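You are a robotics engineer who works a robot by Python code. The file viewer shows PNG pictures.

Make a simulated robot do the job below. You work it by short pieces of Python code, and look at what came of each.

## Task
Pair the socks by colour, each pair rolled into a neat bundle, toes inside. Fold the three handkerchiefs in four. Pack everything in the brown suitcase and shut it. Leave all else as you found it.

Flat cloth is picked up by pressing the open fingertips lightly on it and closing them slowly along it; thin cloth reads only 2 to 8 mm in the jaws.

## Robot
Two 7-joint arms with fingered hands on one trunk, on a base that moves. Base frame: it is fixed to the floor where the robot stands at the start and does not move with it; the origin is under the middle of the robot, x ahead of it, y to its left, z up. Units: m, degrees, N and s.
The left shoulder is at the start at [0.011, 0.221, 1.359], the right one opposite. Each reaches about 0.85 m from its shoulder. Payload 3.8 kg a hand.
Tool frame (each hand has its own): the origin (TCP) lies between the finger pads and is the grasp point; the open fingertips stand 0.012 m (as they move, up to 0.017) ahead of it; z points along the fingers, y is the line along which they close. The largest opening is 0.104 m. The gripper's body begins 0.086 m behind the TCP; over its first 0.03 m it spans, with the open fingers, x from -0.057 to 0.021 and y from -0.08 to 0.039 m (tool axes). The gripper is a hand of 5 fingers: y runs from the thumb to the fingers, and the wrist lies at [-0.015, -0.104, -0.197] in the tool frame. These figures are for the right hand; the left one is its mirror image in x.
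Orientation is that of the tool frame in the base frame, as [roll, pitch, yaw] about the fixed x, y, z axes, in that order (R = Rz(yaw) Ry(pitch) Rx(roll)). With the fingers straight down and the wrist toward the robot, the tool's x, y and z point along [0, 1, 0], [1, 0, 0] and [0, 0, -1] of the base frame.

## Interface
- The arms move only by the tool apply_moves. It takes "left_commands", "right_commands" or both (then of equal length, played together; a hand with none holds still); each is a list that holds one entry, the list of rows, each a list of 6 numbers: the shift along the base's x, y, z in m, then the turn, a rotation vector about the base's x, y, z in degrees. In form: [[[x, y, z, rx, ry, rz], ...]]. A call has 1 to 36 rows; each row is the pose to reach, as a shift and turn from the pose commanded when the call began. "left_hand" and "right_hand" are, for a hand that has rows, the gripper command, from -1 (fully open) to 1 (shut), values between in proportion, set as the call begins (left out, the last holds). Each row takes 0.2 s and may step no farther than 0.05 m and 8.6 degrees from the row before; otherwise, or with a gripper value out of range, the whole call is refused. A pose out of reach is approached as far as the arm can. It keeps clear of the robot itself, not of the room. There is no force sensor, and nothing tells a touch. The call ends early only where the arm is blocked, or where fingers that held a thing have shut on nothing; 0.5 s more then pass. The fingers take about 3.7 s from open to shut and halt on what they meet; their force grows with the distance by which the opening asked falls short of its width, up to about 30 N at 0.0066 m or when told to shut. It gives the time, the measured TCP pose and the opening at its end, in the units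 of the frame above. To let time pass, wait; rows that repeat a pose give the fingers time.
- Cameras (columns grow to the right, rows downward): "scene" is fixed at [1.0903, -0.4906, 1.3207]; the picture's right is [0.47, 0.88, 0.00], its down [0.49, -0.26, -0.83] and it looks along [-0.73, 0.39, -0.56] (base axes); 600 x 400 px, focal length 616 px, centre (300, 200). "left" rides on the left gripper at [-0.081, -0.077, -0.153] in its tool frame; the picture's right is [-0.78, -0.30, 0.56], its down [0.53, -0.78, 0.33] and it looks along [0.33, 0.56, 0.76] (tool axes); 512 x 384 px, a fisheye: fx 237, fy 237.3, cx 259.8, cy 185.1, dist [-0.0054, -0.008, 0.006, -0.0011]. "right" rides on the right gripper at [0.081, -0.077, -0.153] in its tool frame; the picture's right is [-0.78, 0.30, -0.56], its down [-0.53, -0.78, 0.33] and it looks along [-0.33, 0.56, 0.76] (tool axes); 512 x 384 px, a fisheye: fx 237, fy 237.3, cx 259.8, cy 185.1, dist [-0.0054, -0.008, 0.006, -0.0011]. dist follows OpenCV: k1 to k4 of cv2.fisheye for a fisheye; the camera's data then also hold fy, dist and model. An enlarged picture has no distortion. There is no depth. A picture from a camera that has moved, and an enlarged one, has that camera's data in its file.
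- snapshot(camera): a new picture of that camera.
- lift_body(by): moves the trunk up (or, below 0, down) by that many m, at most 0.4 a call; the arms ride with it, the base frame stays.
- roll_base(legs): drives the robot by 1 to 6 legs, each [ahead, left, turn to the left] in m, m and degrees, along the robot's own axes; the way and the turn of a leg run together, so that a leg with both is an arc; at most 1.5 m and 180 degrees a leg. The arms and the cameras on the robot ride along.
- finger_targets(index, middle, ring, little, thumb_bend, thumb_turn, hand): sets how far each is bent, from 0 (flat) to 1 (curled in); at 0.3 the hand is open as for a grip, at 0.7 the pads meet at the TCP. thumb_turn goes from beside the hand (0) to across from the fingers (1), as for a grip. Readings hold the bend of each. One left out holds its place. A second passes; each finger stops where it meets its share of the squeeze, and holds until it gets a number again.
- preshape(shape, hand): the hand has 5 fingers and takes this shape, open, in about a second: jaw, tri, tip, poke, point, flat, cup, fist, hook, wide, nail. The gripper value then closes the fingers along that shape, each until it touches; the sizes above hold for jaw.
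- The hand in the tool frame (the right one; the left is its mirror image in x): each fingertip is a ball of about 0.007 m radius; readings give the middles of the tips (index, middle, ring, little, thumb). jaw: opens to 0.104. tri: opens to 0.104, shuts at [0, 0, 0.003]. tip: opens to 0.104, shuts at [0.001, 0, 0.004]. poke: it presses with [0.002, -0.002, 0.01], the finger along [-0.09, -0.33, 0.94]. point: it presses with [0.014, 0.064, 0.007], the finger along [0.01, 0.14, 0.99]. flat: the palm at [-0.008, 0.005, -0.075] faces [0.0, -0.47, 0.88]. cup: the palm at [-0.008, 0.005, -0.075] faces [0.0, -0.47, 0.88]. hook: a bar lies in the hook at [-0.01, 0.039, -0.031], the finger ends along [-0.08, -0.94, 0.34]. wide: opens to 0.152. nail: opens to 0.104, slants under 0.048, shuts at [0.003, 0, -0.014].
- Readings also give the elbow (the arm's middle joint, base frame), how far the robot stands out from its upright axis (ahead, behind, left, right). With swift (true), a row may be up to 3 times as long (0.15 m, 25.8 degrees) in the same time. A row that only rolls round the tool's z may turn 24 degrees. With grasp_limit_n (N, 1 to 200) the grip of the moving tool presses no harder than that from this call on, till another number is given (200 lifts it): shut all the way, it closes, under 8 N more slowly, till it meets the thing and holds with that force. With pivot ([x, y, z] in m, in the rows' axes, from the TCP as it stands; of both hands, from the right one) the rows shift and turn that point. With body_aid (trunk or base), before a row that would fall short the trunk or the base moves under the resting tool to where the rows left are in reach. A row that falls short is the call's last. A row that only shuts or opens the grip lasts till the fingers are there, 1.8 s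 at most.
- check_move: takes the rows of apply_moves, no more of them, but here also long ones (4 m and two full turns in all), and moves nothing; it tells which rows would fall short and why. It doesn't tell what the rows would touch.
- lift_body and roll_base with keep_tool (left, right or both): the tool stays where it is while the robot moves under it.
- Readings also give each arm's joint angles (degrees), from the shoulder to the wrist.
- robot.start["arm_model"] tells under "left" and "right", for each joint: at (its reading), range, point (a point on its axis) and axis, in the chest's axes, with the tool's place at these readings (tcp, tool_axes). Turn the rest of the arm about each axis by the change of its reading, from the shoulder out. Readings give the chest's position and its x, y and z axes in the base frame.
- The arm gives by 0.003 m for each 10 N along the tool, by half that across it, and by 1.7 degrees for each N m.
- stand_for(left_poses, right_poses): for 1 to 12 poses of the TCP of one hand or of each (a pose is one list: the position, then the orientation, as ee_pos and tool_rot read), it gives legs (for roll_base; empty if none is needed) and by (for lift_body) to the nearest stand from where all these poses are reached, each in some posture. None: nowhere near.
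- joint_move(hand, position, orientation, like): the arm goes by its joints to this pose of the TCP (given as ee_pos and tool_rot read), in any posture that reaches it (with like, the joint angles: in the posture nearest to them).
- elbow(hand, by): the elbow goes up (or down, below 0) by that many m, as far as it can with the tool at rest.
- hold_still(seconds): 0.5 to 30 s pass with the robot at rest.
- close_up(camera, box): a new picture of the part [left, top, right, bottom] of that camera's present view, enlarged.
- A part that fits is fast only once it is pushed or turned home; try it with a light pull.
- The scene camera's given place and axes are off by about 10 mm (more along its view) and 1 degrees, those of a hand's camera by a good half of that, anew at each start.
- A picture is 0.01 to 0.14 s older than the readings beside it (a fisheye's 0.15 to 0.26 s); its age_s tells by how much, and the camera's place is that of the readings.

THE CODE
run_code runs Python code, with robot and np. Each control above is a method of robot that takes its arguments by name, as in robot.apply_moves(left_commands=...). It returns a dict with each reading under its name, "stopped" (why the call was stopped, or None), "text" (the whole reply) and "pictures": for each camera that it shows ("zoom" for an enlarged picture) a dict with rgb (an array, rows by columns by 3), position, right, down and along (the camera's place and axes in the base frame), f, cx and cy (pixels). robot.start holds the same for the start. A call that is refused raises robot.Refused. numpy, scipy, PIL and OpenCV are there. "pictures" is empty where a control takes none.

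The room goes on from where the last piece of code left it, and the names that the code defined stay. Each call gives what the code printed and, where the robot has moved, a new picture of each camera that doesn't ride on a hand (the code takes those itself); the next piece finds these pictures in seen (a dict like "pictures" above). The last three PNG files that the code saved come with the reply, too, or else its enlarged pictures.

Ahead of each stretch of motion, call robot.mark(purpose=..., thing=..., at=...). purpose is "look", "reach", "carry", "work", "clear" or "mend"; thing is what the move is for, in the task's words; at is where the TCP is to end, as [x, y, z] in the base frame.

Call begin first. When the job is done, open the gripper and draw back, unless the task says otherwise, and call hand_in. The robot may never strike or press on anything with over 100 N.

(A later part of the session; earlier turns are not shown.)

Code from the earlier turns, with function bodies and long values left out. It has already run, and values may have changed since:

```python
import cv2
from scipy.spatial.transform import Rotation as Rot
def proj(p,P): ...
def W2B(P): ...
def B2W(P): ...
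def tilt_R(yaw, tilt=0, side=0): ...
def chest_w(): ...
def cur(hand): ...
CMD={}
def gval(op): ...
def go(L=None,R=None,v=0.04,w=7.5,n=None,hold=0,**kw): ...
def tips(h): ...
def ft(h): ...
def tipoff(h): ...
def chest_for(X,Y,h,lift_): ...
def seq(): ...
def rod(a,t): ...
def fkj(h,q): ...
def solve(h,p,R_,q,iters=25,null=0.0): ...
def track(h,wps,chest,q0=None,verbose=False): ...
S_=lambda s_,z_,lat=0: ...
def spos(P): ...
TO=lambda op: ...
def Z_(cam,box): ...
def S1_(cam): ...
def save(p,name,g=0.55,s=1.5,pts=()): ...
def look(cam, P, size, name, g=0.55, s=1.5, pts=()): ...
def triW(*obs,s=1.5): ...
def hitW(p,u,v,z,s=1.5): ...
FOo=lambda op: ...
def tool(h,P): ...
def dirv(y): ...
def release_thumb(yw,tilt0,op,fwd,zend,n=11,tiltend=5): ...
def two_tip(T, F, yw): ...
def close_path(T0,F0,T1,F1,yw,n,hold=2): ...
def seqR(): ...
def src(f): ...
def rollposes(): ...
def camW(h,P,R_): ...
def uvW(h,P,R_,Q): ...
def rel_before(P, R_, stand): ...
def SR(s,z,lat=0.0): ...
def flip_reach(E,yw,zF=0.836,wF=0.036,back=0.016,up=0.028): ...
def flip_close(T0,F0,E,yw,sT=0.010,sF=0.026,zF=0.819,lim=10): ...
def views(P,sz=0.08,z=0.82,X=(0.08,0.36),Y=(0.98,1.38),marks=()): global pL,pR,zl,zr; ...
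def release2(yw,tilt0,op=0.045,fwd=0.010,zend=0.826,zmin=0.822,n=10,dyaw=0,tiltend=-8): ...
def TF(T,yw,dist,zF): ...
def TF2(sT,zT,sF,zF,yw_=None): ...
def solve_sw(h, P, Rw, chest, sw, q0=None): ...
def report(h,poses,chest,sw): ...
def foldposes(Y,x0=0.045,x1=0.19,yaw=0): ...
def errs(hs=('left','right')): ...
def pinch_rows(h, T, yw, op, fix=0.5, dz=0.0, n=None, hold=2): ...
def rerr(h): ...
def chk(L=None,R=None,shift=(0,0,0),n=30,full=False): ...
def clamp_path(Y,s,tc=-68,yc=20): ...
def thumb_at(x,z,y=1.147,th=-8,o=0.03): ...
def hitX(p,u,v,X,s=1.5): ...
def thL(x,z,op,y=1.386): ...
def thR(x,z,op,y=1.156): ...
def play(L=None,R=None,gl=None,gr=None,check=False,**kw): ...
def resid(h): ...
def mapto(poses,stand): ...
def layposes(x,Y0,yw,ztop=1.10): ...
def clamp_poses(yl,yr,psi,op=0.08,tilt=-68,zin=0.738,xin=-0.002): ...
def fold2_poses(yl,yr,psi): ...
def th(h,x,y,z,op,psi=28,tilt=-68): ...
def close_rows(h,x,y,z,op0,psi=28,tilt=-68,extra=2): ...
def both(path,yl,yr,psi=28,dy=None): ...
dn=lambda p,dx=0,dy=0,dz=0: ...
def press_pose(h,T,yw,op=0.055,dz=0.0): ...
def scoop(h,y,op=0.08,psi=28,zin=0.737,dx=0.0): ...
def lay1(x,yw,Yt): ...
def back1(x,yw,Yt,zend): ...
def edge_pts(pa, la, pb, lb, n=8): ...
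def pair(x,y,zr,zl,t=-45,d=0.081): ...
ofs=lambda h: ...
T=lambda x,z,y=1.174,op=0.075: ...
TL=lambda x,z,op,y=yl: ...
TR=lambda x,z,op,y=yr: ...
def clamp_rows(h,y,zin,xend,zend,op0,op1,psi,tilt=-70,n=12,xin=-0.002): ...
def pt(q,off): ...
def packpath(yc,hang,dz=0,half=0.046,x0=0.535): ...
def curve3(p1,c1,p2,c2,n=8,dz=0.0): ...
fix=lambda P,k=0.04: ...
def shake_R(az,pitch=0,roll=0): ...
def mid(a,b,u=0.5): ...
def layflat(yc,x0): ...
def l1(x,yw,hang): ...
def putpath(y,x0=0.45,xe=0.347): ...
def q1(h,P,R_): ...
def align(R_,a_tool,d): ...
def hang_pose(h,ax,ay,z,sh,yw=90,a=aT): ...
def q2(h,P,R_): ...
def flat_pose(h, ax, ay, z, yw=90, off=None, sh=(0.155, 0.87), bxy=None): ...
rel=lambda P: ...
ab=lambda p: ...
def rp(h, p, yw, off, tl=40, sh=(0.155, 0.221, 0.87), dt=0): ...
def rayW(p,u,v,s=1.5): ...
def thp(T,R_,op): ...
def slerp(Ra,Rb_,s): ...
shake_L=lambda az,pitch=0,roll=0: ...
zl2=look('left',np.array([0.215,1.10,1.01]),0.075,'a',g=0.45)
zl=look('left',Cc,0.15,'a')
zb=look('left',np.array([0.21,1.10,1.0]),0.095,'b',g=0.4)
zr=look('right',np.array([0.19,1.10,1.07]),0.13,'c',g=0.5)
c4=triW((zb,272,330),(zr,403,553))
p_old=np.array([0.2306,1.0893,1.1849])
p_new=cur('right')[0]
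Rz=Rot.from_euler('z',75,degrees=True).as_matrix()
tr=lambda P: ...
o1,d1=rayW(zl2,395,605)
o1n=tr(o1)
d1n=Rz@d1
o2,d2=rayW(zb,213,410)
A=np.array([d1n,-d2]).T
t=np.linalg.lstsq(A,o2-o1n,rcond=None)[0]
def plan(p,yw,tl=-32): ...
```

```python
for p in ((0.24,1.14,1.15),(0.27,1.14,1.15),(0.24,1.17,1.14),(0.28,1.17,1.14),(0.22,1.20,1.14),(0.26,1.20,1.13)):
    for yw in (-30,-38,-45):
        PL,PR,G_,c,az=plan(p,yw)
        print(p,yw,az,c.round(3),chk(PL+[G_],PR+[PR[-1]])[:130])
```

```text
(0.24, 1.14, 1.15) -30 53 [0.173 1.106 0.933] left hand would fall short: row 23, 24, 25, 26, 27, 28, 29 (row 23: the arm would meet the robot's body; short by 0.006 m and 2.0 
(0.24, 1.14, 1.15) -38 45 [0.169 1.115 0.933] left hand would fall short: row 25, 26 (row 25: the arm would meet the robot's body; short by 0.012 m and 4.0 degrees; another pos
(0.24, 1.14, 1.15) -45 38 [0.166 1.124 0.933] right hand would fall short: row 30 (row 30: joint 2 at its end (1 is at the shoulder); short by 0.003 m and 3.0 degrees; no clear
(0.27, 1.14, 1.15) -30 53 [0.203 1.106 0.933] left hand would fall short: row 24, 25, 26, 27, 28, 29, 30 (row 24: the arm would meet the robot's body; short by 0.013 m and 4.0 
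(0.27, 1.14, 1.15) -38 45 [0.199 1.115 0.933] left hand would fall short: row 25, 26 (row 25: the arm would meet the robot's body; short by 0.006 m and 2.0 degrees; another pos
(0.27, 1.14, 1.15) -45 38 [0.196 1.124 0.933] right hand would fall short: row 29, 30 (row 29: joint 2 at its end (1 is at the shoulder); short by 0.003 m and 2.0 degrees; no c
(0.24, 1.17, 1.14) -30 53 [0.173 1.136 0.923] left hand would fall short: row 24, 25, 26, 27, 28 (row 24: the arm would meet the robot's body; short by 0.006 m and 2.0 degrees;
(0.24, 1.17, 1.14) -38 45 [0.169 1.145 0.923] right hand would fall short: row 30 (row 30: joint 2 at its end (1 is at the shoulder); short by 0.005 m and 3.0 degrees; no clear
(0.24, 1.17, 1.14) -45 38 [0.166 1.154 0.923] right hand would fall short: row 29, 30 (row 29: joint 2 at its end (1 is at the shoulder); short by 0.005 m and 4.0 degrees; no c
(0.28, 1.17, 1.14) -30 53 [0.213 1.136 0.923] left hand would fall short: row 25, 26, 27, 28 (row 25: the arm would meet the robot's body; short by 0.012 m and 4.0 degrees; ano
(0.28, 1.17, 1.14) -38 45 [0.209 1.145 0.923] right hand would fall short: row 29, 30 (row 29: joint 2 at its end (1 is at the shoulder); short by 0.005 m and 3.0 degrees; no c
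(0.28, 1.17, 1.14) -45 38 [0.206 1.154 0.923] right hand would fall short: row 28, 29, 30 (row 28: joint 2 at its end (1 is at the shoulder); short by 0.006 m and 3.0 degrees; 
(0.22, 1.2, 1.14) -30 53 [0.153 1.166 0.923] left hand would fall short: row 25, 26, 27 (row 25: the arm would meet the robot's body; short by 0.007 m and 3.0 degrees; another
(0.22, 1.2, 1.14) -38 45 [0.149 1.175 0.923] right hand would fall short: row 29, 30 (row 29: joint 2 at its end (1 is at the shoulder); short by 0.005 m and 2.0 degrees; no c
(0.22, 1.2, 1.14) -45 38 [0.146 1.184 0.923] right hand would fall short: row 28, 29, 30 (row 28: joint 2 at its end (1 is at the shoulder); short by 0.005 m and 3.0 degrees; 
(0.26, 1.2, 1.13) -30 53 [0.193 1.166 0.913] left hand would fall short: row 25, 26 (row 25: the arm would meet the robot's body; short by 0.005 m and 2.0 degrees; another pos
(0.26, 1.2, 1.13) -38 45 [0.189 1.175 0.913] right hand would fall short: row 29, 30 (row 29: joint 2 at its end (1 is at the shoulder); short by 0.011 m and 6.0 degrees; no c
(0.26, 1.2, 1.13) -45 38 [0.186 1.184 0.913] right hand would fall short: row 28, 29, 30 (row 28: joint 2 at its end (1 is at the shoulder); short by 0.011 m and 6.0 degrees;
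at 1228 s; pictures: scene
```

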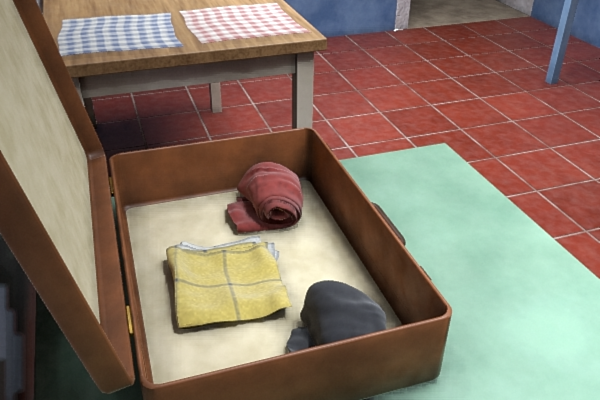

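```python
def plan(p,yw,pit=25,tl=-32,da=22):
    Rz=Rot.from_euler('z',yw-90,degrees=True).as_matrix()
    c=np.array(p)+Rz@(np.array([0.2442,1.0588,0.9677])-p_new); az=173+yw-90
    PR=[(np.array([0.21,1.09,1.18]),tilt_R(45,-32)),((np.array(p)+np.array([0.22,1.09,1.17]))/2,tilt_R((yw+30)/2,-32)),(np.array(p),tilt_R(yw,tl))]
    Rl=shake_L(az-da,pit,0); g=c+np.array([0,0,0.02])
    PL=[(np.array([0.12,1.28,1.0]),shake_L(-30,22,10)),((g-0.09*dirv(az)+np.array([0.10,1.25,1.0]))/2,shake_L((az-da-30)/2,pit,5)),(g-0.06*dirv(az),Rl)]
    return PL,PR,(g+0.025*dirv(az),Rl),c,az
for p in ((0.22,1.13,1.15),(0.25,1.12,1.15)):
    for yw in (-32,-40):
      for pit in (15,30):
        PL,PR,G_,c,az=plan(p,yw,pit)
        print(p,yw,pit,az,c.round(3),chk(PL+[G_],PR+[PR[-1]])[:130])
```

```text
(0.22, 1.13, 1.15) -32 15 51 [0.152 1.098 0.933] left hand would fall short: row 24, 25, 26, 27, 28, 29, 30 (row 24: the arm would meet the robot's body; short by 0.011 m and 4.0 
(0.22, 1.13, 1.15) -32 30 51 [0.152 1.098 0.933] left hand would fall short: row 23, 24, 25, 26, 27, 28, 29, 30 (row 23: the arm would meet the robot's body; short by 0.008 m and 
(0.22, 1.13, 1.15) -40 15 43 [0.148 1.108 0.933] left hand would fall short: row 25, 26, 27 (row 25: the arm would meet the robot's body; short by 0.006 m and 2.0 degrees; another
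(0.22, 1.13, 1.15) -40 30 43 [0.148 1.108 0.933] left hand would fall short: row 25, 26, 27, 28, 29 (row 25: the arm would meet the robot's body; short by 0.013 m and 4.0 degrees;
(0.25, 1.12, 1.15) -32 15 51 [0.182 1.088 0.933] left hand would fall short: row 24, 25, 26, 27, 28, 29 (row 24: the arm would meet the robot's body; short by 0.011 m and 3.0 degr
(0.25, 1.12, 1.15) -32 30 51 [0.182 1.088 0.933] left hand would fall short: row 23, 24, 25, 26, 27, 28, 29, 30 (row 23: the arm would meet the robot's body; short by 0.008 m and 
(0.25, 1.12, 1.15) -40 15 43 [0.178 1.098 0.933] left hand would fall short: row 25, 26 (row 25: the arm would meet the robot's body; short by 0.005 m and 1.0 degrees; another pos
(0.25, 1.12, 1.15) -40 30 43 [0.178 1.098 0.933] left hand would fall short: row 25, 26, 27 (row 25: the arm would meet the robot's body; short by 0.013 m and 4.0 degrees; another
at 1228 s; pictures: scene
```

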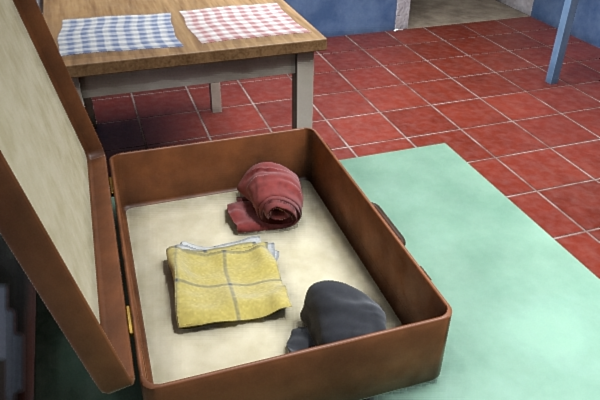

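```python
PL,PR,G_,c,az=plan((0.21,1.13,1.15),-43,8,da=36)
t=chk(PL+[G_],PR+[PR[-1]]); print(t,c,az)
if t.startswith('every'):
    PL[-1]=(PL[-1][0]+np.array([-0.015,0.02,0]),PL[-1][1])
    r=go(PL,PR,v=0.015,w=5.5)
    robot.hold_still(seconds=1.5)
    zr=look('right',np.array([0.19,1.13,0.97]),0.10,'b'); zl=look('left',c+np.array([0.02,0.02,0.04]),0.11,'a')
    print(B2W(zl['position']),B2W(zr['position']))
```

```text
every row is in reach [0.1368 1.1118 0.9329] 40
t1234.1 left [0.0771 1.0922 0.9526] err [ 0.0013 -0.001  -0.0003] 0.0 deg open 0.0455 q [17.9, 4.1, -63.6, 96.1, 108.6, 107.3, -11.8]
t1234.1 right [0.2112 1.1296 1.1494] err [ 0.0012 -0.0004 -0.0006] 0.2 deg open 0.0 q [98.5, -17.7, -89.3, 53.8, 26.2, -113.2, 97.3]
[-0.0565  1.0102  1.0482] [0.1618 1.2897 1.2424]
at 1236 s; pictures: scene, b.png, a.png
```

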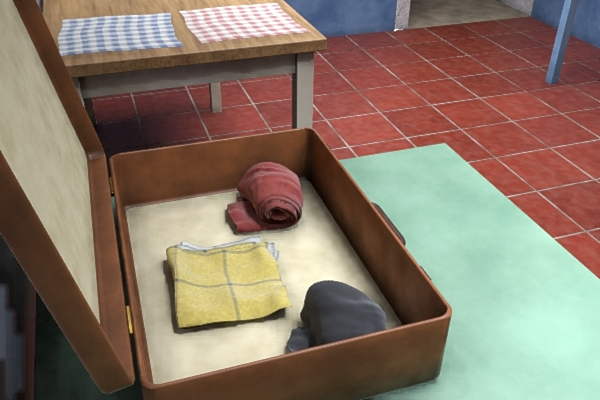

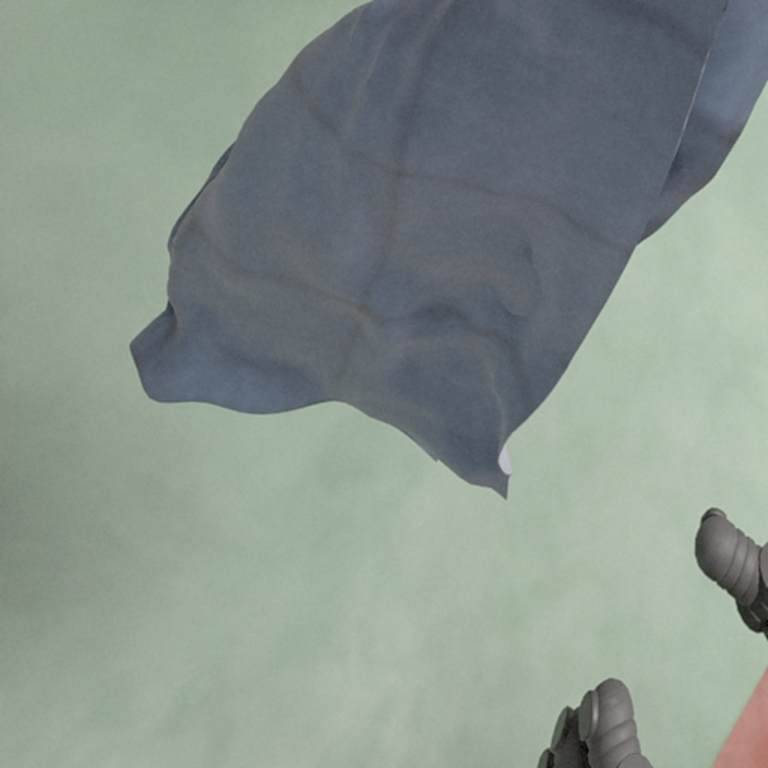

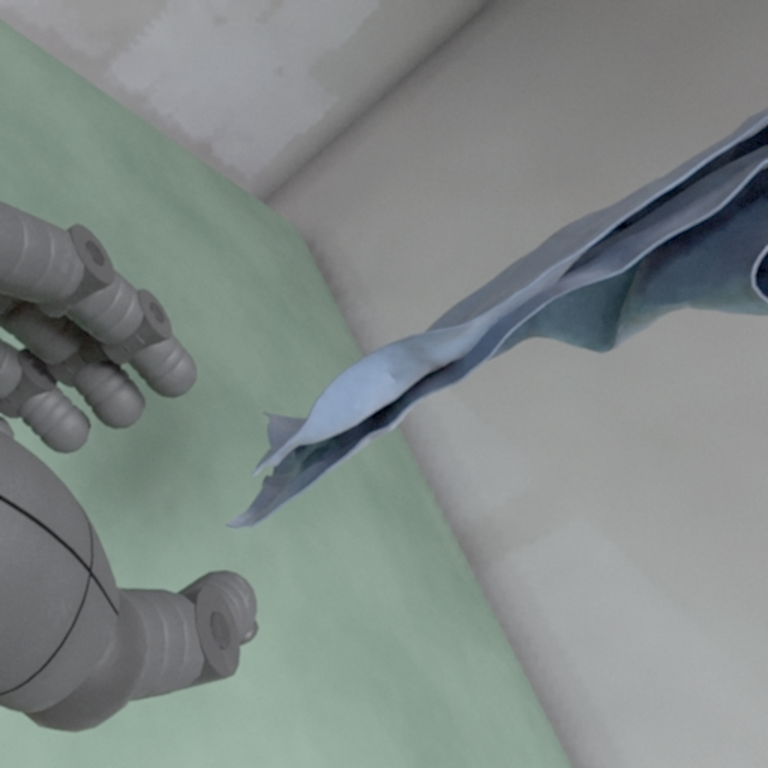

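```python
C4=triW((zl,255,474),(zr,506,498)); C3=triW((zl,228,525),(zr,437,460)); print(C4,C3)
print('thumb',triW((zl,228,600),(zr,722,545)),tips('left')[4]); print('index',triW((zl,168,368),(zr,612,700)),tips('left')[0])
za=look('left',C4[0]+np.array([0.005,0.003,0.025]),0.05,'a',g=0.45); zb=look('right',C4[0]+np.array([0.01,0.005,0.02]),0.05,'b',g=0.45)
```

```text
(array([0.1362, 1.1154, 0.9331]), array([0.0001, 0.0001])) (array([0.1582, 1.1164, 0.9024]), array([0., 0.]))
thumb (array([0.0786, 1.0617, 0.951 ]), array([0.0006, 0.0006])) [0.0821 1.061  0.9526]
index (array([0.0786, 1.121 , 0.9549]), array([0.0021, 0.0021])) [0.0794 1.1216 0.9581]
at 1236 s; pictures: a.png, b.png
```

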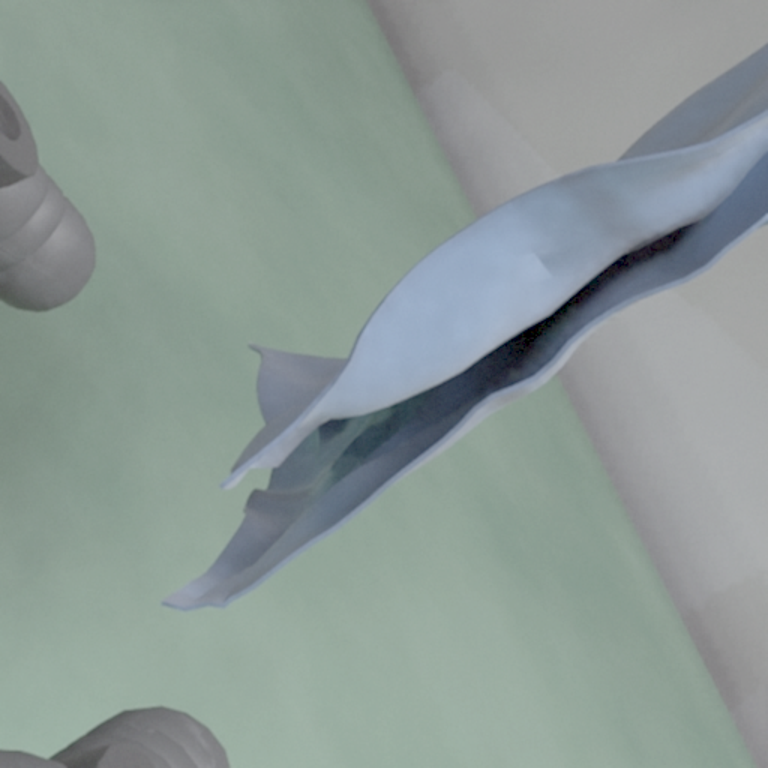

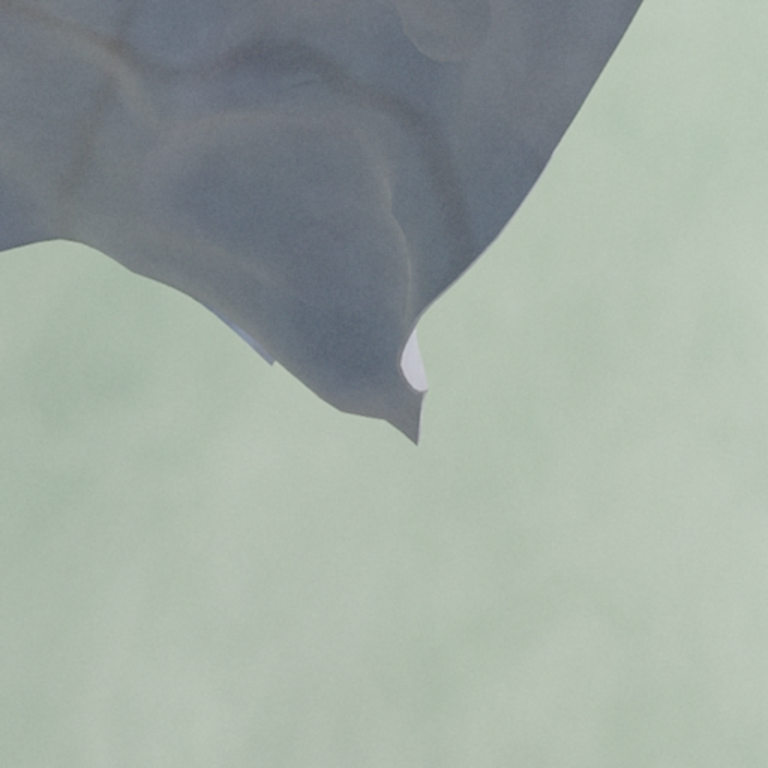

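```python
print(triW((za,225,485),(zb,417,444)),triW((za,345,368),(zb,427,390)),triW((za,385,305),(zb,402,365)),triW((za,480,220),(zb,418,320)))
im=cv2.imread('a.png')
pts={'A':(0.153,1.113,0.943),'B':(0.150,1.114,0.938),'C':(0.158,1.118,0.940),'D':(0.140,1.108,0.940),'E':(0.162,1.117,0.95)}
for k,P in pts.items():
    u,v=(proj(za,W2B(np.array(P)))+0.5)*1.5; u2,v2=(proj(za,W2B(np.array(P)+np.array([0,0,0.007])))+0.5)*1.5
    cv2.circle(im,(int(u),int(v)),int(np.hypot(u2-u,v2-v)),(0,0,255),1); cv2.putText(im,k,(int(u),int(v)),0,0.6,(0,255,255),1)
cv2.imwrite('c.png',im)
for uv in ((400,472),(480,412),(320,540)):
    o,d=rayW(za,*uv); print(uv,[(o+t*d).round(3).tolist() for t in (0.25,0.26,0.27,0.28)],[((proj(zb,W2B(o+t*d))+0.5)*1.5).round().tolist() for t in (0.25,0.26,0.27,0.28)])
```

```text
(array([0.1356, 1.1153, 0.933 ]), array([0.0001, 0.0001])) (array([0.1418, 1.1232, 0.9539]), array([0.0002, 0.0002])) (array([0.1469, 1.1302, 0.9614]), array([0.0007, 0.0007])) (array([0.1509, 1.1352, 0.9778]), array([0.0007, 0.0007]))
(400, 472) [[0.151, 1.11, 0.951], [0.159, 1.114, 0.947], [0.168, 1.118, 0.943], [0.176, 1.122, 0.939]] [[459.0, 279.0], [406.0, 250.0], [355.0, 222.0], [304.0, 194.0]]
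(480, 412) [[0.155, 1.113, 0.964], [0.163, 1.118, 0.96], [0.172, 1.122, 0.957], [0.18, 1.126, 0.954]] [[473.0, 236.0], [420.0, 205.0], [367.0, 174.0], [315.0, 144.0]]
(320, 540) [[0.146, 1.106, 0.938], [0.155, 1.11, 0.934], [0.163, 1.114, 0.929], [0.171, 1.117, 0.925]] [[451.0, 319.0], [400.0, 292.0], [350.0, 266.0], [300.0, 240.0]]
at 1236 s; pictures: c.png
```

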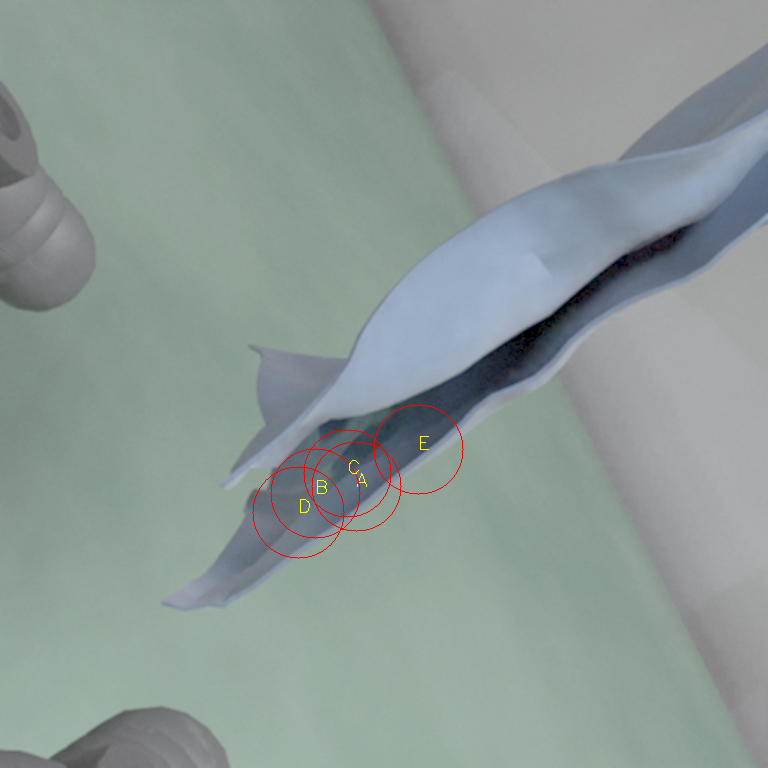

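```python
Rl=CMD['left'][1]
dT=np.array([0.003,0,0.001])
path=[thp(np.array(P)+dT,Rl,0.045) for P in ((0.118,1.094,0.943),(0.140,1.109,0.941),(0.150,1.115,0.940),(0.157,1.120,0.940))]
print(chk(path,None))
go(path[:1],None,v=0.015); go(path[1:],None,v=0.006)
print(tips('left')[4])
za=look('left',C4[0]+np.array([0.01,0.005,0.015]),0.05,'a',g=0.45); zb=look('right',C4[0]+np.array([0.01,0.005,0.02]),0.05,'b',g=0.45)
```

```text
every row is in reach
t1236.9 left [0.1173 1.1237 0.9436] err [ 0.0013 -0.     -0.0008] 0.1 deg open 0.0455 q [19.6, 6.9, -58.7, 94.2, 112.3, 101.5, -10.1]
t1239.0 left [0.1562 1.1491 0.9408] err [ 0.0013 -0.0006 -0.0006] 0.2 deg open 0.0455 q [22.7, 8.8, -55.4, 91.0, 116.3, 96.9, -8.7]
[0.1611 1.118  0.9409]
at 1239 s; pictures: scene, a.png, b.png
```

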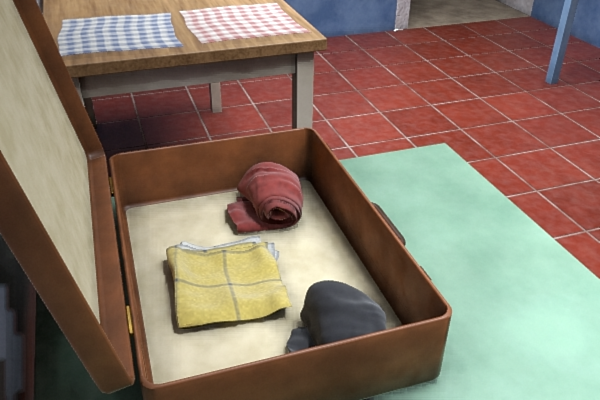

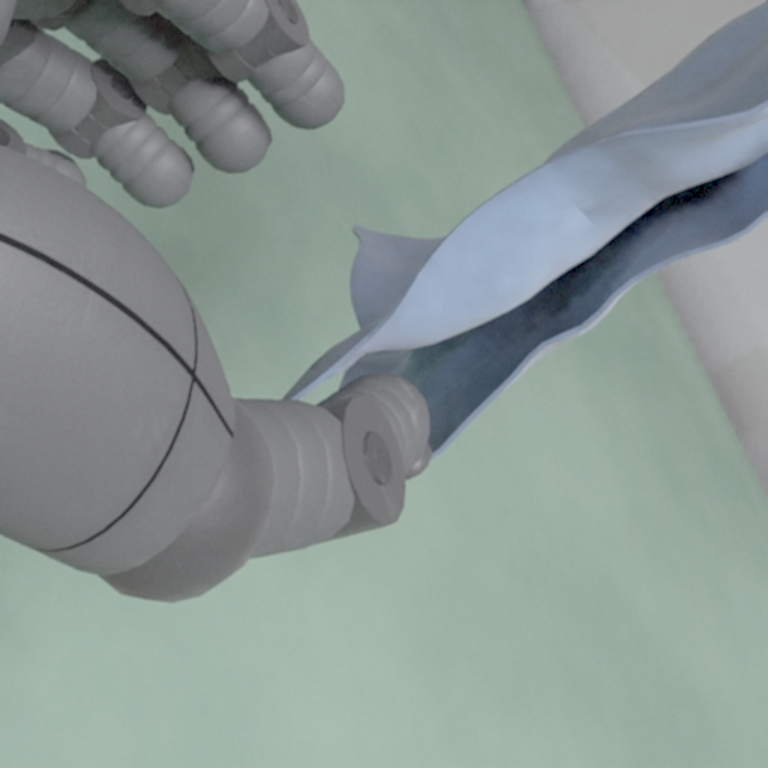

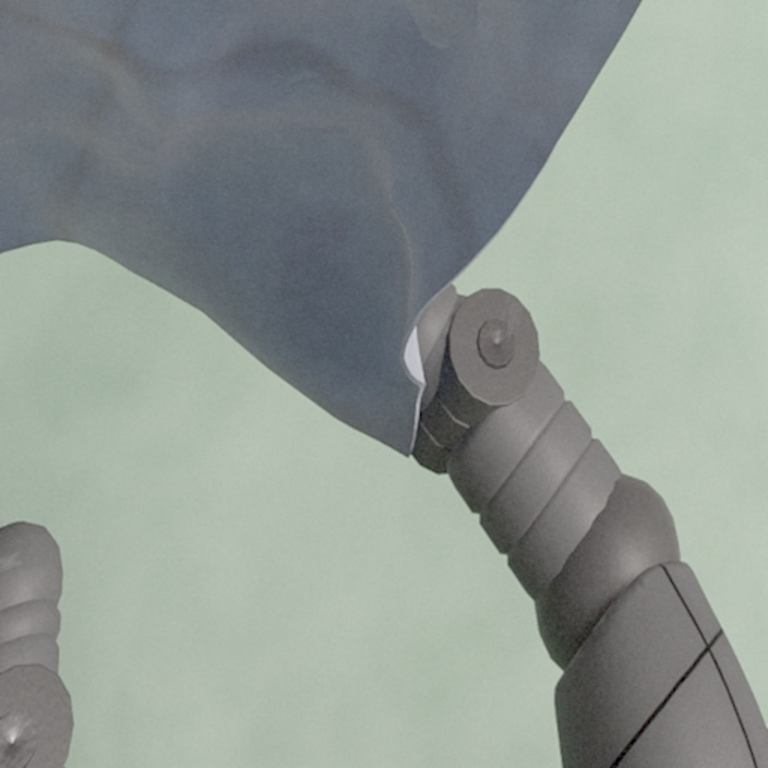

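```python
Ta=np.array([0.157,1.120,0.940])+dT; Tb=Ta+0.008*dirv(50)+np.array([0,0.002,0.001])
Rs=[thp(Ta+(Tb-Ta)*min(1,(i+1)/3),Rl,max(0,0.045-0.0056*(i+0.7))) for i in range(11)]
print(chk(Rs,None))
r=play(Rs,None,gl=1,grasp_limit_n=12); ft('left')
za=look('left',C4[0]+np.array([0.015,0.005,0.015]),0.05,'a',g=0.45); zb=look('right',C4[0]+np.array([0.015,0.005,0.02]),0.05,'b',g=0.45)
```

```text
every row is in reach
t1241.7 left [0.1633 1.1351 0.9416] err [ 0.0016 -0.0003 -0.0008] 0.2 deg open 0.0 q [24.0, 5.9, -55.4, 87.7, 115.8, 96.6, -8.6]
left tips [[-0.0061, 0.0032, 0.0042], [0.0107, 0.0002, 0.0049], [0.0273, 0.0009, -0.0003], [0.0417, 0.0021, -0.0119], [0.001, -0.0079, 0.0036]] [0.69, 0.71, 0.72, 0.72, 0.7, 1.0] z [0.9471 0.9303 0.9146 0.902  0.9401]
at 1242 s; pictures: scene, a.png, b.png
```

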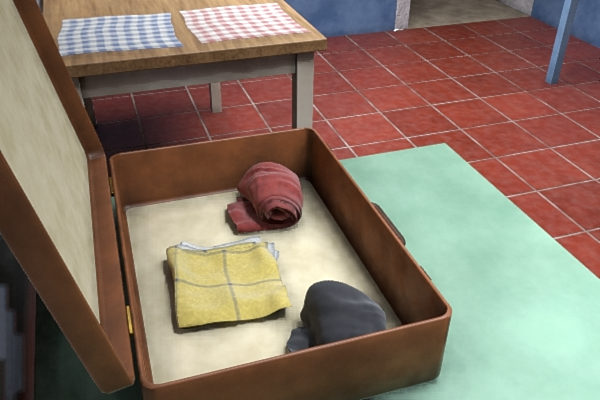

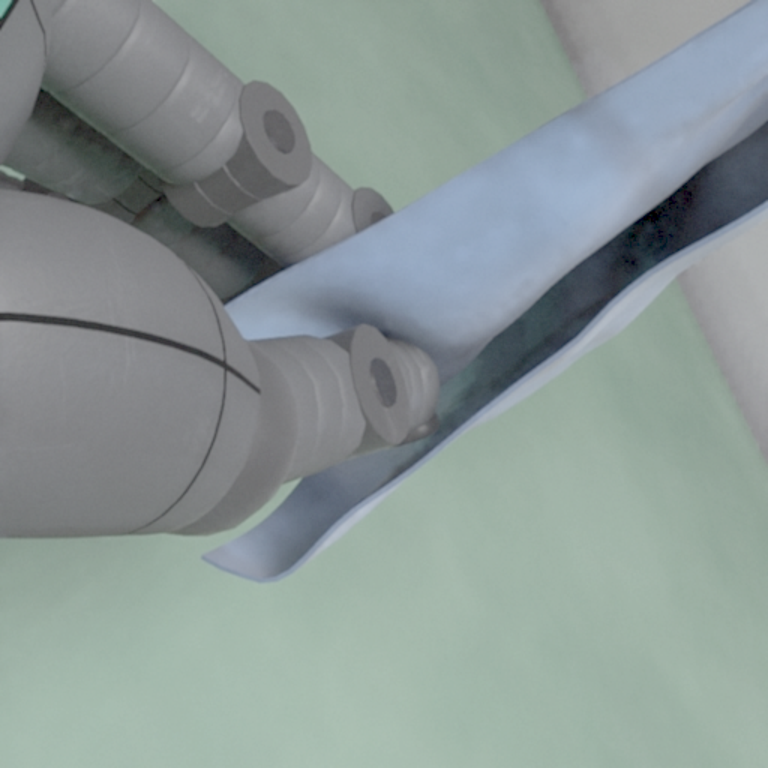

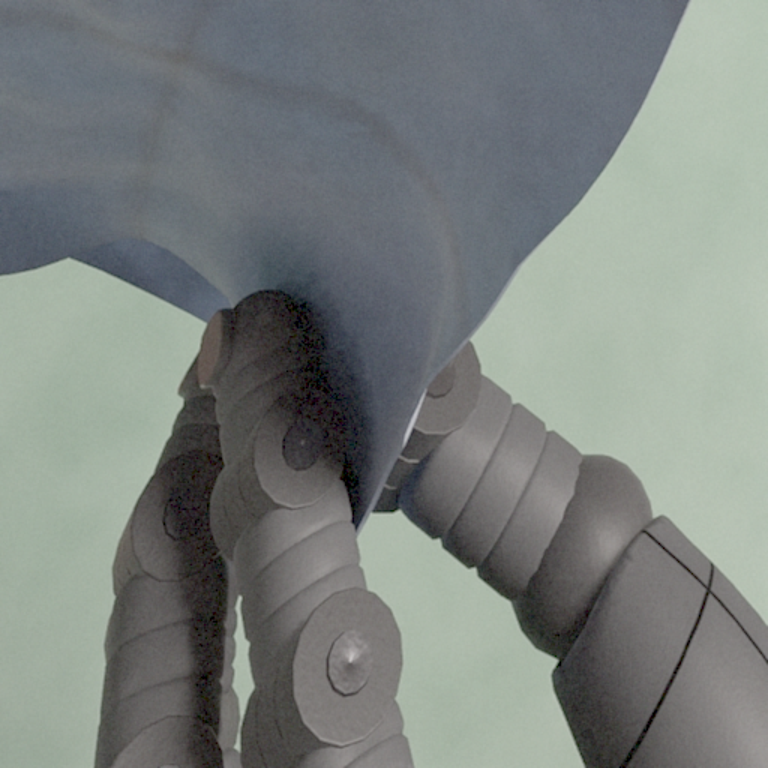

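```python
pL0,RL0=CMD['left']; pR0,RR0=CMD['right']
def spread(oris,mids,dist=(0.205,0.20,0.20,0.20,0.205)):
    n=len(oris); L=[];R=[]
    d0=(pL0-pR0)/np.linalg.norm(pL0-pR0); d1=np.array([0,1.,0]); ax=np.cross(d0,d1); an=np.arctan2(np.linalg.norm(ax),d0@d1); ax/=np.linalg.norm(ax)
    for i in range(n):
        s=(i+1)/n; d=Rot.from_rotvec(ax*an*s).as_matrix()@d0; m=np.array(mids[i])
        L.append((m+d*dist[i]/2,oris[i])); R.append((m-d*dist[i]/2,slerp(RR0,tilt_R(15,-25),min(1,s*1.3))))
    return L,R
m0=(pL0+pR0)/2; m1=np.array([0.22,1.10,1.11]); mids=[m0+(m1-m0)*s for s in (0.2,0.4,0.6,0.8,1)]
Rf=tilt_R(-15,-25)
L,R=spread([slerp(RL0,Rf,s) for s in (0.2,0.4,0.6,0.8,1)],mids); print(chk(L,R))
for azm in (-45,-60,-75):
  for pit in (0,15):
    Rm=shake_L(azm,pit,25)
    oris=[slerp(RL0,Rm,0.5),Rm,slerp(Rm,Rf,0.35),slerp(Rm,Rf,0.7),Rf]
    L,R=spread(oris,mids); print(azm,pit,chk(L,R,n=36)[:170])
```

```text
left hand would fall short: row 20, 21, 22, 23, 24, 25, 26, 27, 28, 29, 30 (row 20: joint 5 at its end (1 is at the shoulder); short by 0.005 m and 3.0 degrees; the last pose is in reach with the trunk moved by 0.05 m; with body_aid the robot looks for a place from which the rows are in reach)
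-45 0 left hand would fall short: row 30, 31, 32, 33, 34, 35, 36 (row 30: joint 3, 5 at its end (1 is at the shoulder); short by 0.005 m and 3.0 degrees; the last pose is in re
-45 15 left hand would fall short: row 29, 30, 31, 32, 33, 34, 35, 36 (row 29: joint 3, 5 at its end (1 is at the shoulder); short by 0.008 m and 4.0 degrees; the last pose is i
-60 0 left hand would fall short: row 31, 32, 33, 34, 35, 36 (row 31: joint 3, 5 at its end (1 is at the shoulder); short by 0.005 m and 3.0 degrees; the last pose is in reach 
-60 15 left hand would fall short: row 30, 31, 32, 33, 34, 35, 36 (row 30: joint 3, 5 at its end (1 is at the shoulder); short by 0.005 m and 3.0 degrees; the last pose is in re
-75 0 every row is in reach
-75 15 every row is in reach
at 1242 s; pictures: scene
```

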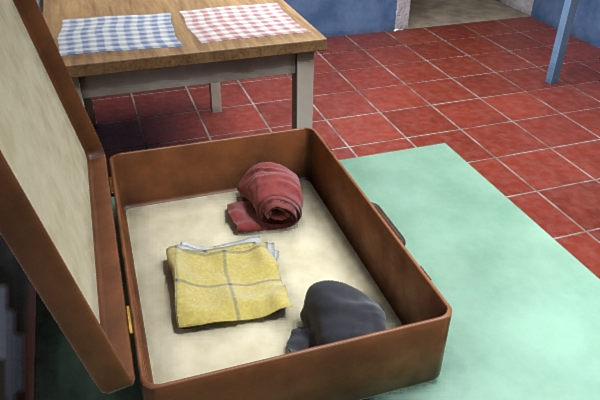

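```python
Rm=shake_L(-78,10,25)
oris=[slerp(RL0,Rm,0.5),Rm,slerp(Rm,Rf,0.35),slerp(Rm,Rf,0.7),Rf]
L,R=spread(oris,mids,(0.198,0.188,0.188,0.192,0.20)); t=chk(L,R,n=36); print(t)
if t.startswith('every'):
    r=go(L,R,n=36)
Cc=np.array([0.22,1.10,1.0])
zr=look('right',Cc,0.17,'b'); zl=look('left',Cc,0.17,'a')
```

```text
every row is in reach
t1249.7 left [0.2221 1.1994 1.1104] err [ 0.0021 -0.0006  0.0004] 0.3 deg open 0.0 q [79.8, 56.9, -70.5, 112.5, 41.7, -54.0, 51.0]
t1249.7 right [0.2213 0.9994 1.1096] err [ 0.0013 -0.0006 -0.0004] 0.2 deg open 0.0 q [92.1, 43.3, -85.0, 108.8, 36.9, -57.6, 64.8]
at 1250 s; pictures: scene, b.png, a.png
```

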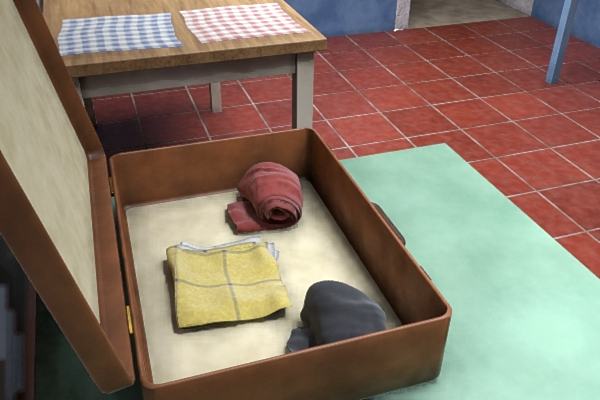

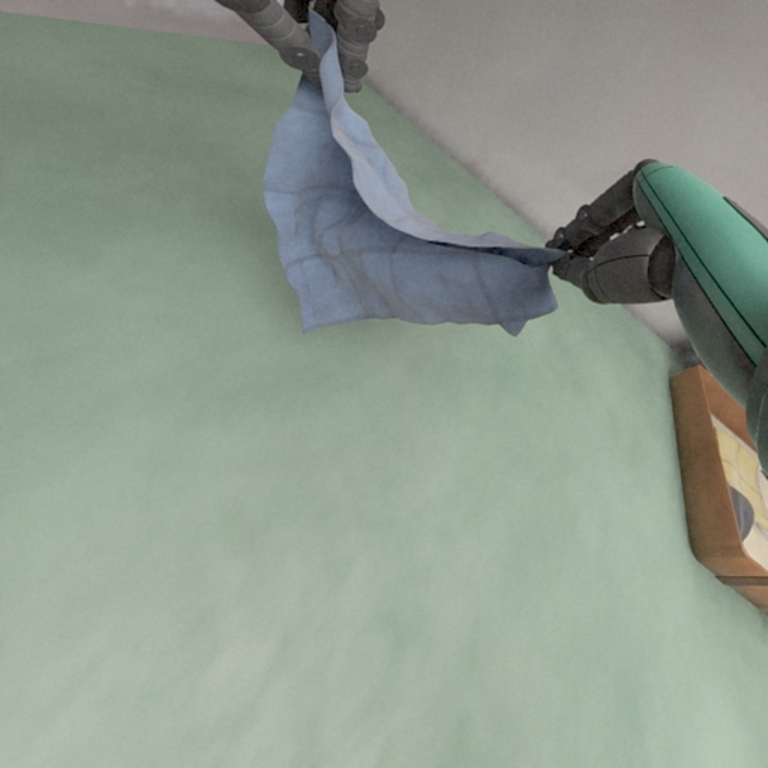

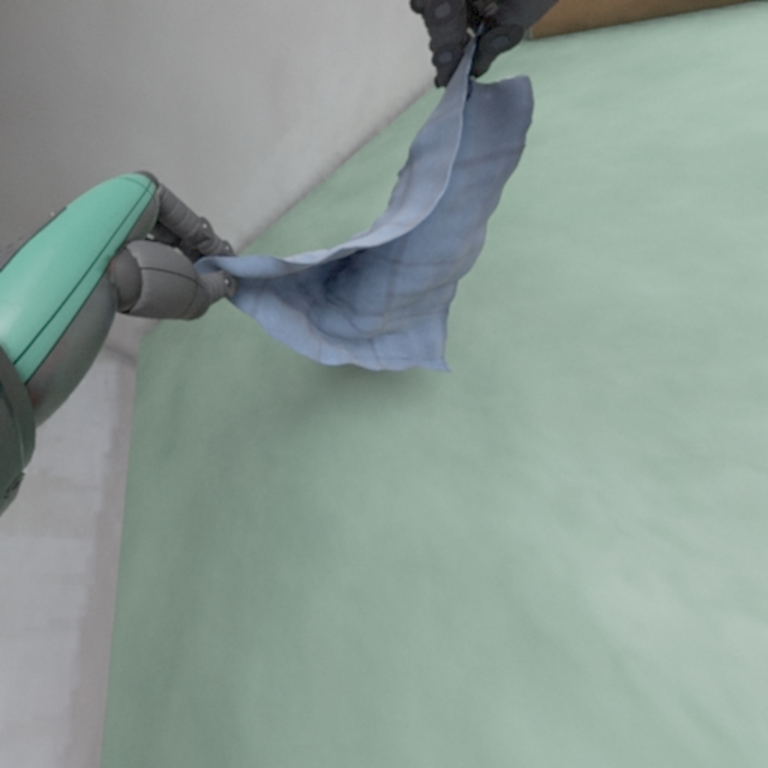

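```python
robot.hold_still(seconds=1.0)
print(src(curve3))
Cc=np.array([0.22,1.10,1.03])
zr=look('right',Cc,0.13,'b'); zl=look('left',Cc,0.13,'a')
```

```text
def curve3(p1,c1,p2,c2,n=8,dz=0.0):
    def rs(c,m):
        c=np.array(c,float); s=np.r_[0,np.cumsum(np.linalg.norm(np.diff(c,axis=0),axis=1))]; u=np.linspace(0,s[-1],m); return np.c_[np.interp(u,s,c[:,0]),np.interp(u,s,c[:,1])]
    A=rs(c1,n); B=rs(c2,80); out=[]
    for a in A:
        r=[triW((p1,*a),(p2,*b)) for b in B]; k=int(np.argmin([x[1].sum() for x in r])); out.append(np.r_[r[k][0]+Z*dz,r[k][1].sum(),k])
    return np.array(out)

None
at 1251 s; pictures: scene, b.png, a.png
```

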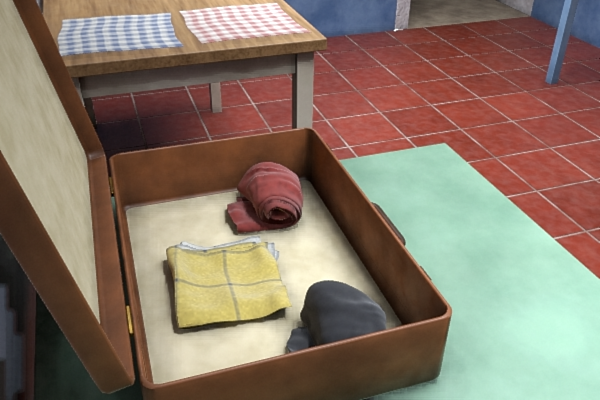

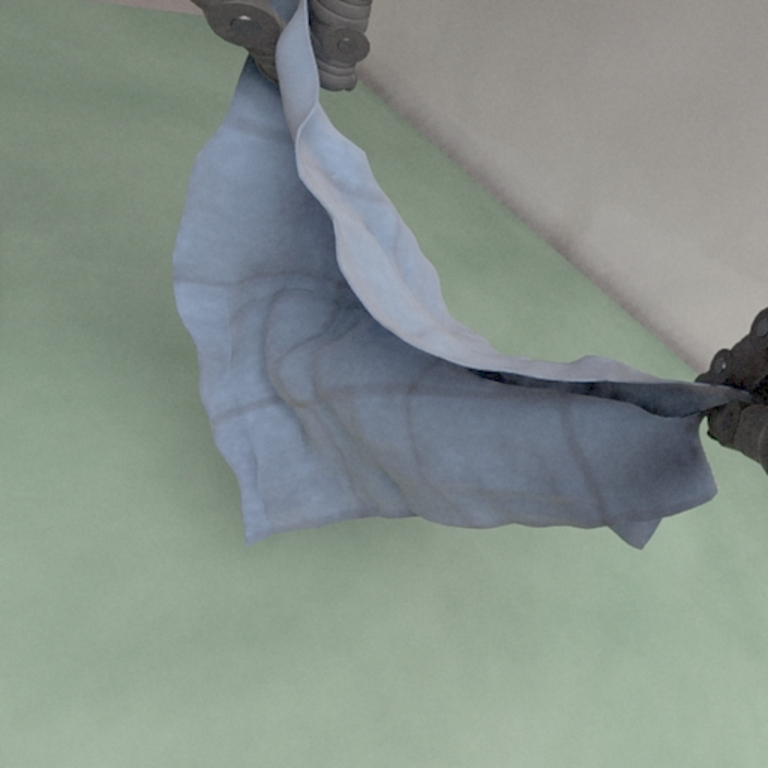

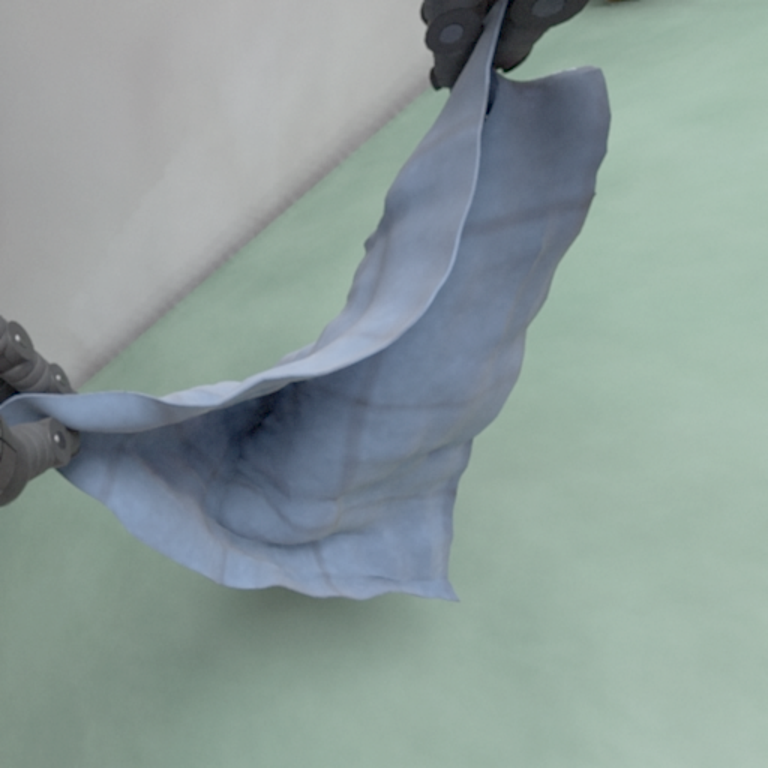

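```python
print('bl',triW((zr,246,543),(zl,458,600)))
for a in ((594,195),(366,246),(600,70)):
    print('br',a,triW((zr,641,548),(zl,*a)), triW((zr,716,492),(zl,*a)))
top=curve3(zr,[(305,5),(318,90),(297,150),(335,230),(345,280),(385,325),(450,362),(520,374),(600,382),(700,387),(750,395)],zl,[(15,400),(100,394),(200,405),(280,380),(350,362),(420,315),(455,255),(478,170),(490,80),(505,10)],n=12)
print(top.round(3)); print(np.linalg.norm(np.diff(top[:,:3],axis=0),axis=1).sum())
```

```text
bl (array([0.1763, 1.1206, 0.8894]), array([0.001, 0.001]))
br (594, 195) (array([0.2128, 0.9774, 1.0243]), array([0.0008, 0.0008])) (array([0.2184, 0.9774, 1.0484]), array([0.0219, 0.0219]))
br (366, 246) (array([0.2811, 0.9831, 0.9804]), array([0.0379, 0.0379])) (array([0.6968, 0.7558, 0.621 ]), array([0.0022, 0.0022]))
br (600, 70) (array([0.1779, 1.0009, 1.0927]), array([0.0122, 0.0122])) (array([0.2073, 0.9795, 1.0836]), array([0.0025, 0.0025]))
[[ 0.224  1.204  1.122  0.001  1.   ]
 [ 0.211  1.183  1.113  0.     8.   ]
 [ 0.129  1.102  1.164  0.    67.   ]
 [ 0.133  1.101  1.151  0.    60.   ]
 [ 0.141  1.099  1.135  0.    54.   ]
 [ 0.177  1.111  1.082  0.    36.   ]
 [ 0.203  1.103  1.051  0.    35.   ]
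 [ 0.171  1.07   1.102  0.    55.   ]
 [ 0.18   1.055  1.106  0.001 61.   ]
 [ 0.189  1.038  1.114  0.    68.   ]
 [ 0.198  1.021  1.122  0.001 75.   ]
 [-0.131  1.105  1.346  0.002  4.   ]]
0.8275971452273235
at 1251 s; pictures: none, as the robot has not moved
```

```python
pL0,RL0=CMD['left']; pR0,RR0=CMD['right']
RRw=shake_R(35,20,-25)
PR=[(pR0+np.array([0,0.01,0.003]),RR0),(pR0+np.array([-0.01,-0.03,0.02]),RR0),(np.array([0.16,0.96,1.06]),slerp(RR0,RRw,0.5)),(np.array([0.13,0.98,1.0]),RRw)]
PL=[(pL0+np.array([0,-0.01,0.01]),RL0),(pL0+np.array([0,-0.012,0.035]),RL0),(np.array([0.22,1.175,1.17]),tilt_R(-15,-30)),(np.array([0.22,1.16,1.19]),tilt_R(-15,-32))]
print(chk(PL,PR))
r=go(PL[:1],PR[:1],n=5,gr=gval(0.045))
r=go(PL[1:],PR[1:],v=0.014,w=5)
robot.hold_still(seconds=2.0)
zr=look('right',np.array([0.22,1.15,1.02]),0.19,'b'); zl=look('left',np.array([0.22,1.15,1.0]),0.12,'a')
```

```text
every row is in reach
t1252.6 left [0.2218 1.189  1.1188] err [ 0.0018 -0.001  -0.0012] 0.3 deg open 0.0 q [80.6, 55.1, -70.1, 112.3, 41.8, -55.9, 51.3]
t1252.6 right [0.2207 1.0102 1.1123] err [ 0.0007  0.0002 -0.0007] 0.2 deg open 0.0438 q [92.2, 41.5, -84.7, 108.1, 36.7, -58.7, 65.2]
t1256.6 left [0.2218 1.16   1.1898] err [ 0.0018 -0.     -0.0002] 0.3 deg open 0.0 q [84.6, 51.0, -66.3, 113.5, 39.3, -60.0, 53.3]
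t1256.6 right [0.1309 0.9806 0.9995] err [ 0.0009  0.0006 -0.0005] 0.4 deg open 0.0438 q [46.2, 49.6, -81.9, 123.5, -41.7, -71.5, 155.6]
at 1259 s; pictures: scene, b.png, a.png
```

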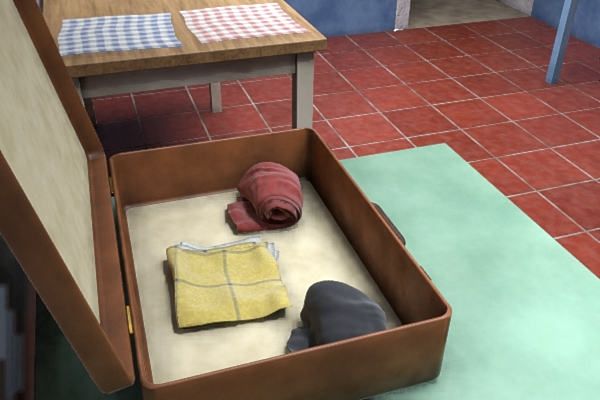

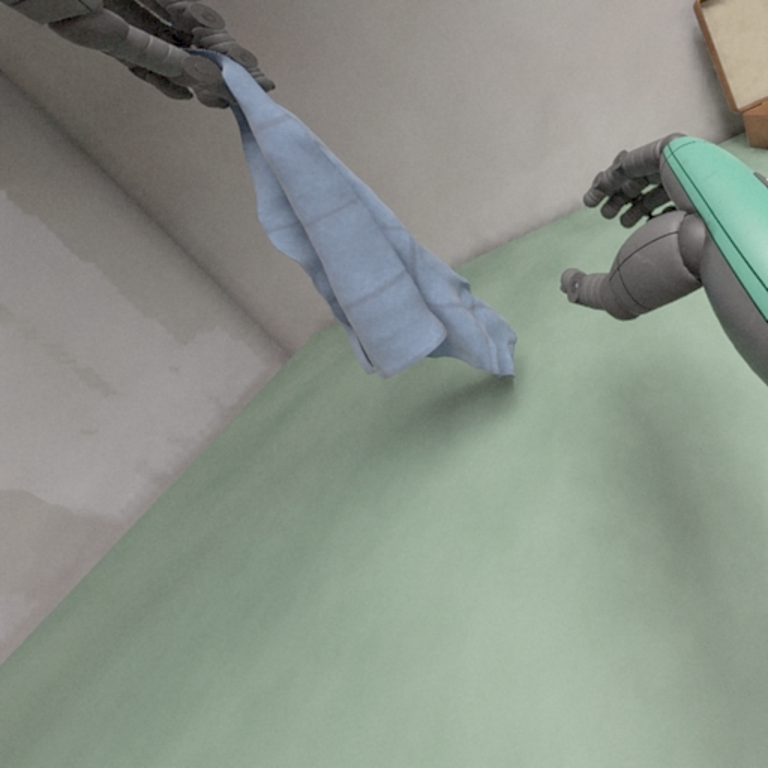

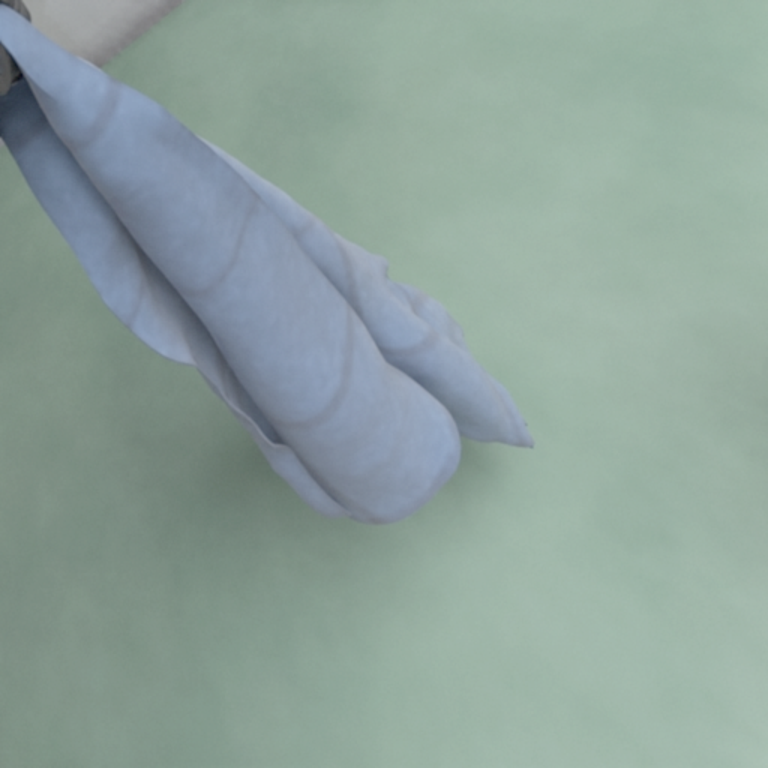

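```python
print(triW((zl,533,446),(zr,514,376)),triW((zl,375,524),(zr,388,377)),triW((zl,335,515),(zr,368,373)),triW((zl,459,440),(zr,445,335)))
Cq=triW((zl,375,524),(zr,388,377))[0]
zr=look('right',Cq+np.array([0,0,0.02]),0.06,'b',g=0.45); zl=look('left',Cq+np.array([0,0,0.02]),0.06,'a',g=0.45)
print(B2W(zl['position']),B2W(zr['position']))
```

```text
(array([0.2018, 1.1104, 0.8505]), array([0.0055, 0.0055])) (array([0.1768, 1.1794, 0.9406]), array([0.003, 0.003])) (array([0.1801, 1.1901, 0.9513]), array([0.0017, 0.0017])) (array([0.1833, 1.1311, 0.9463]), array([0.0063, 0.0063]))
[0.0627 1.1214 1.2746] [-0.0356  0.9892  1.0972]
at 1259 s; pictures: b.png, a.png
```

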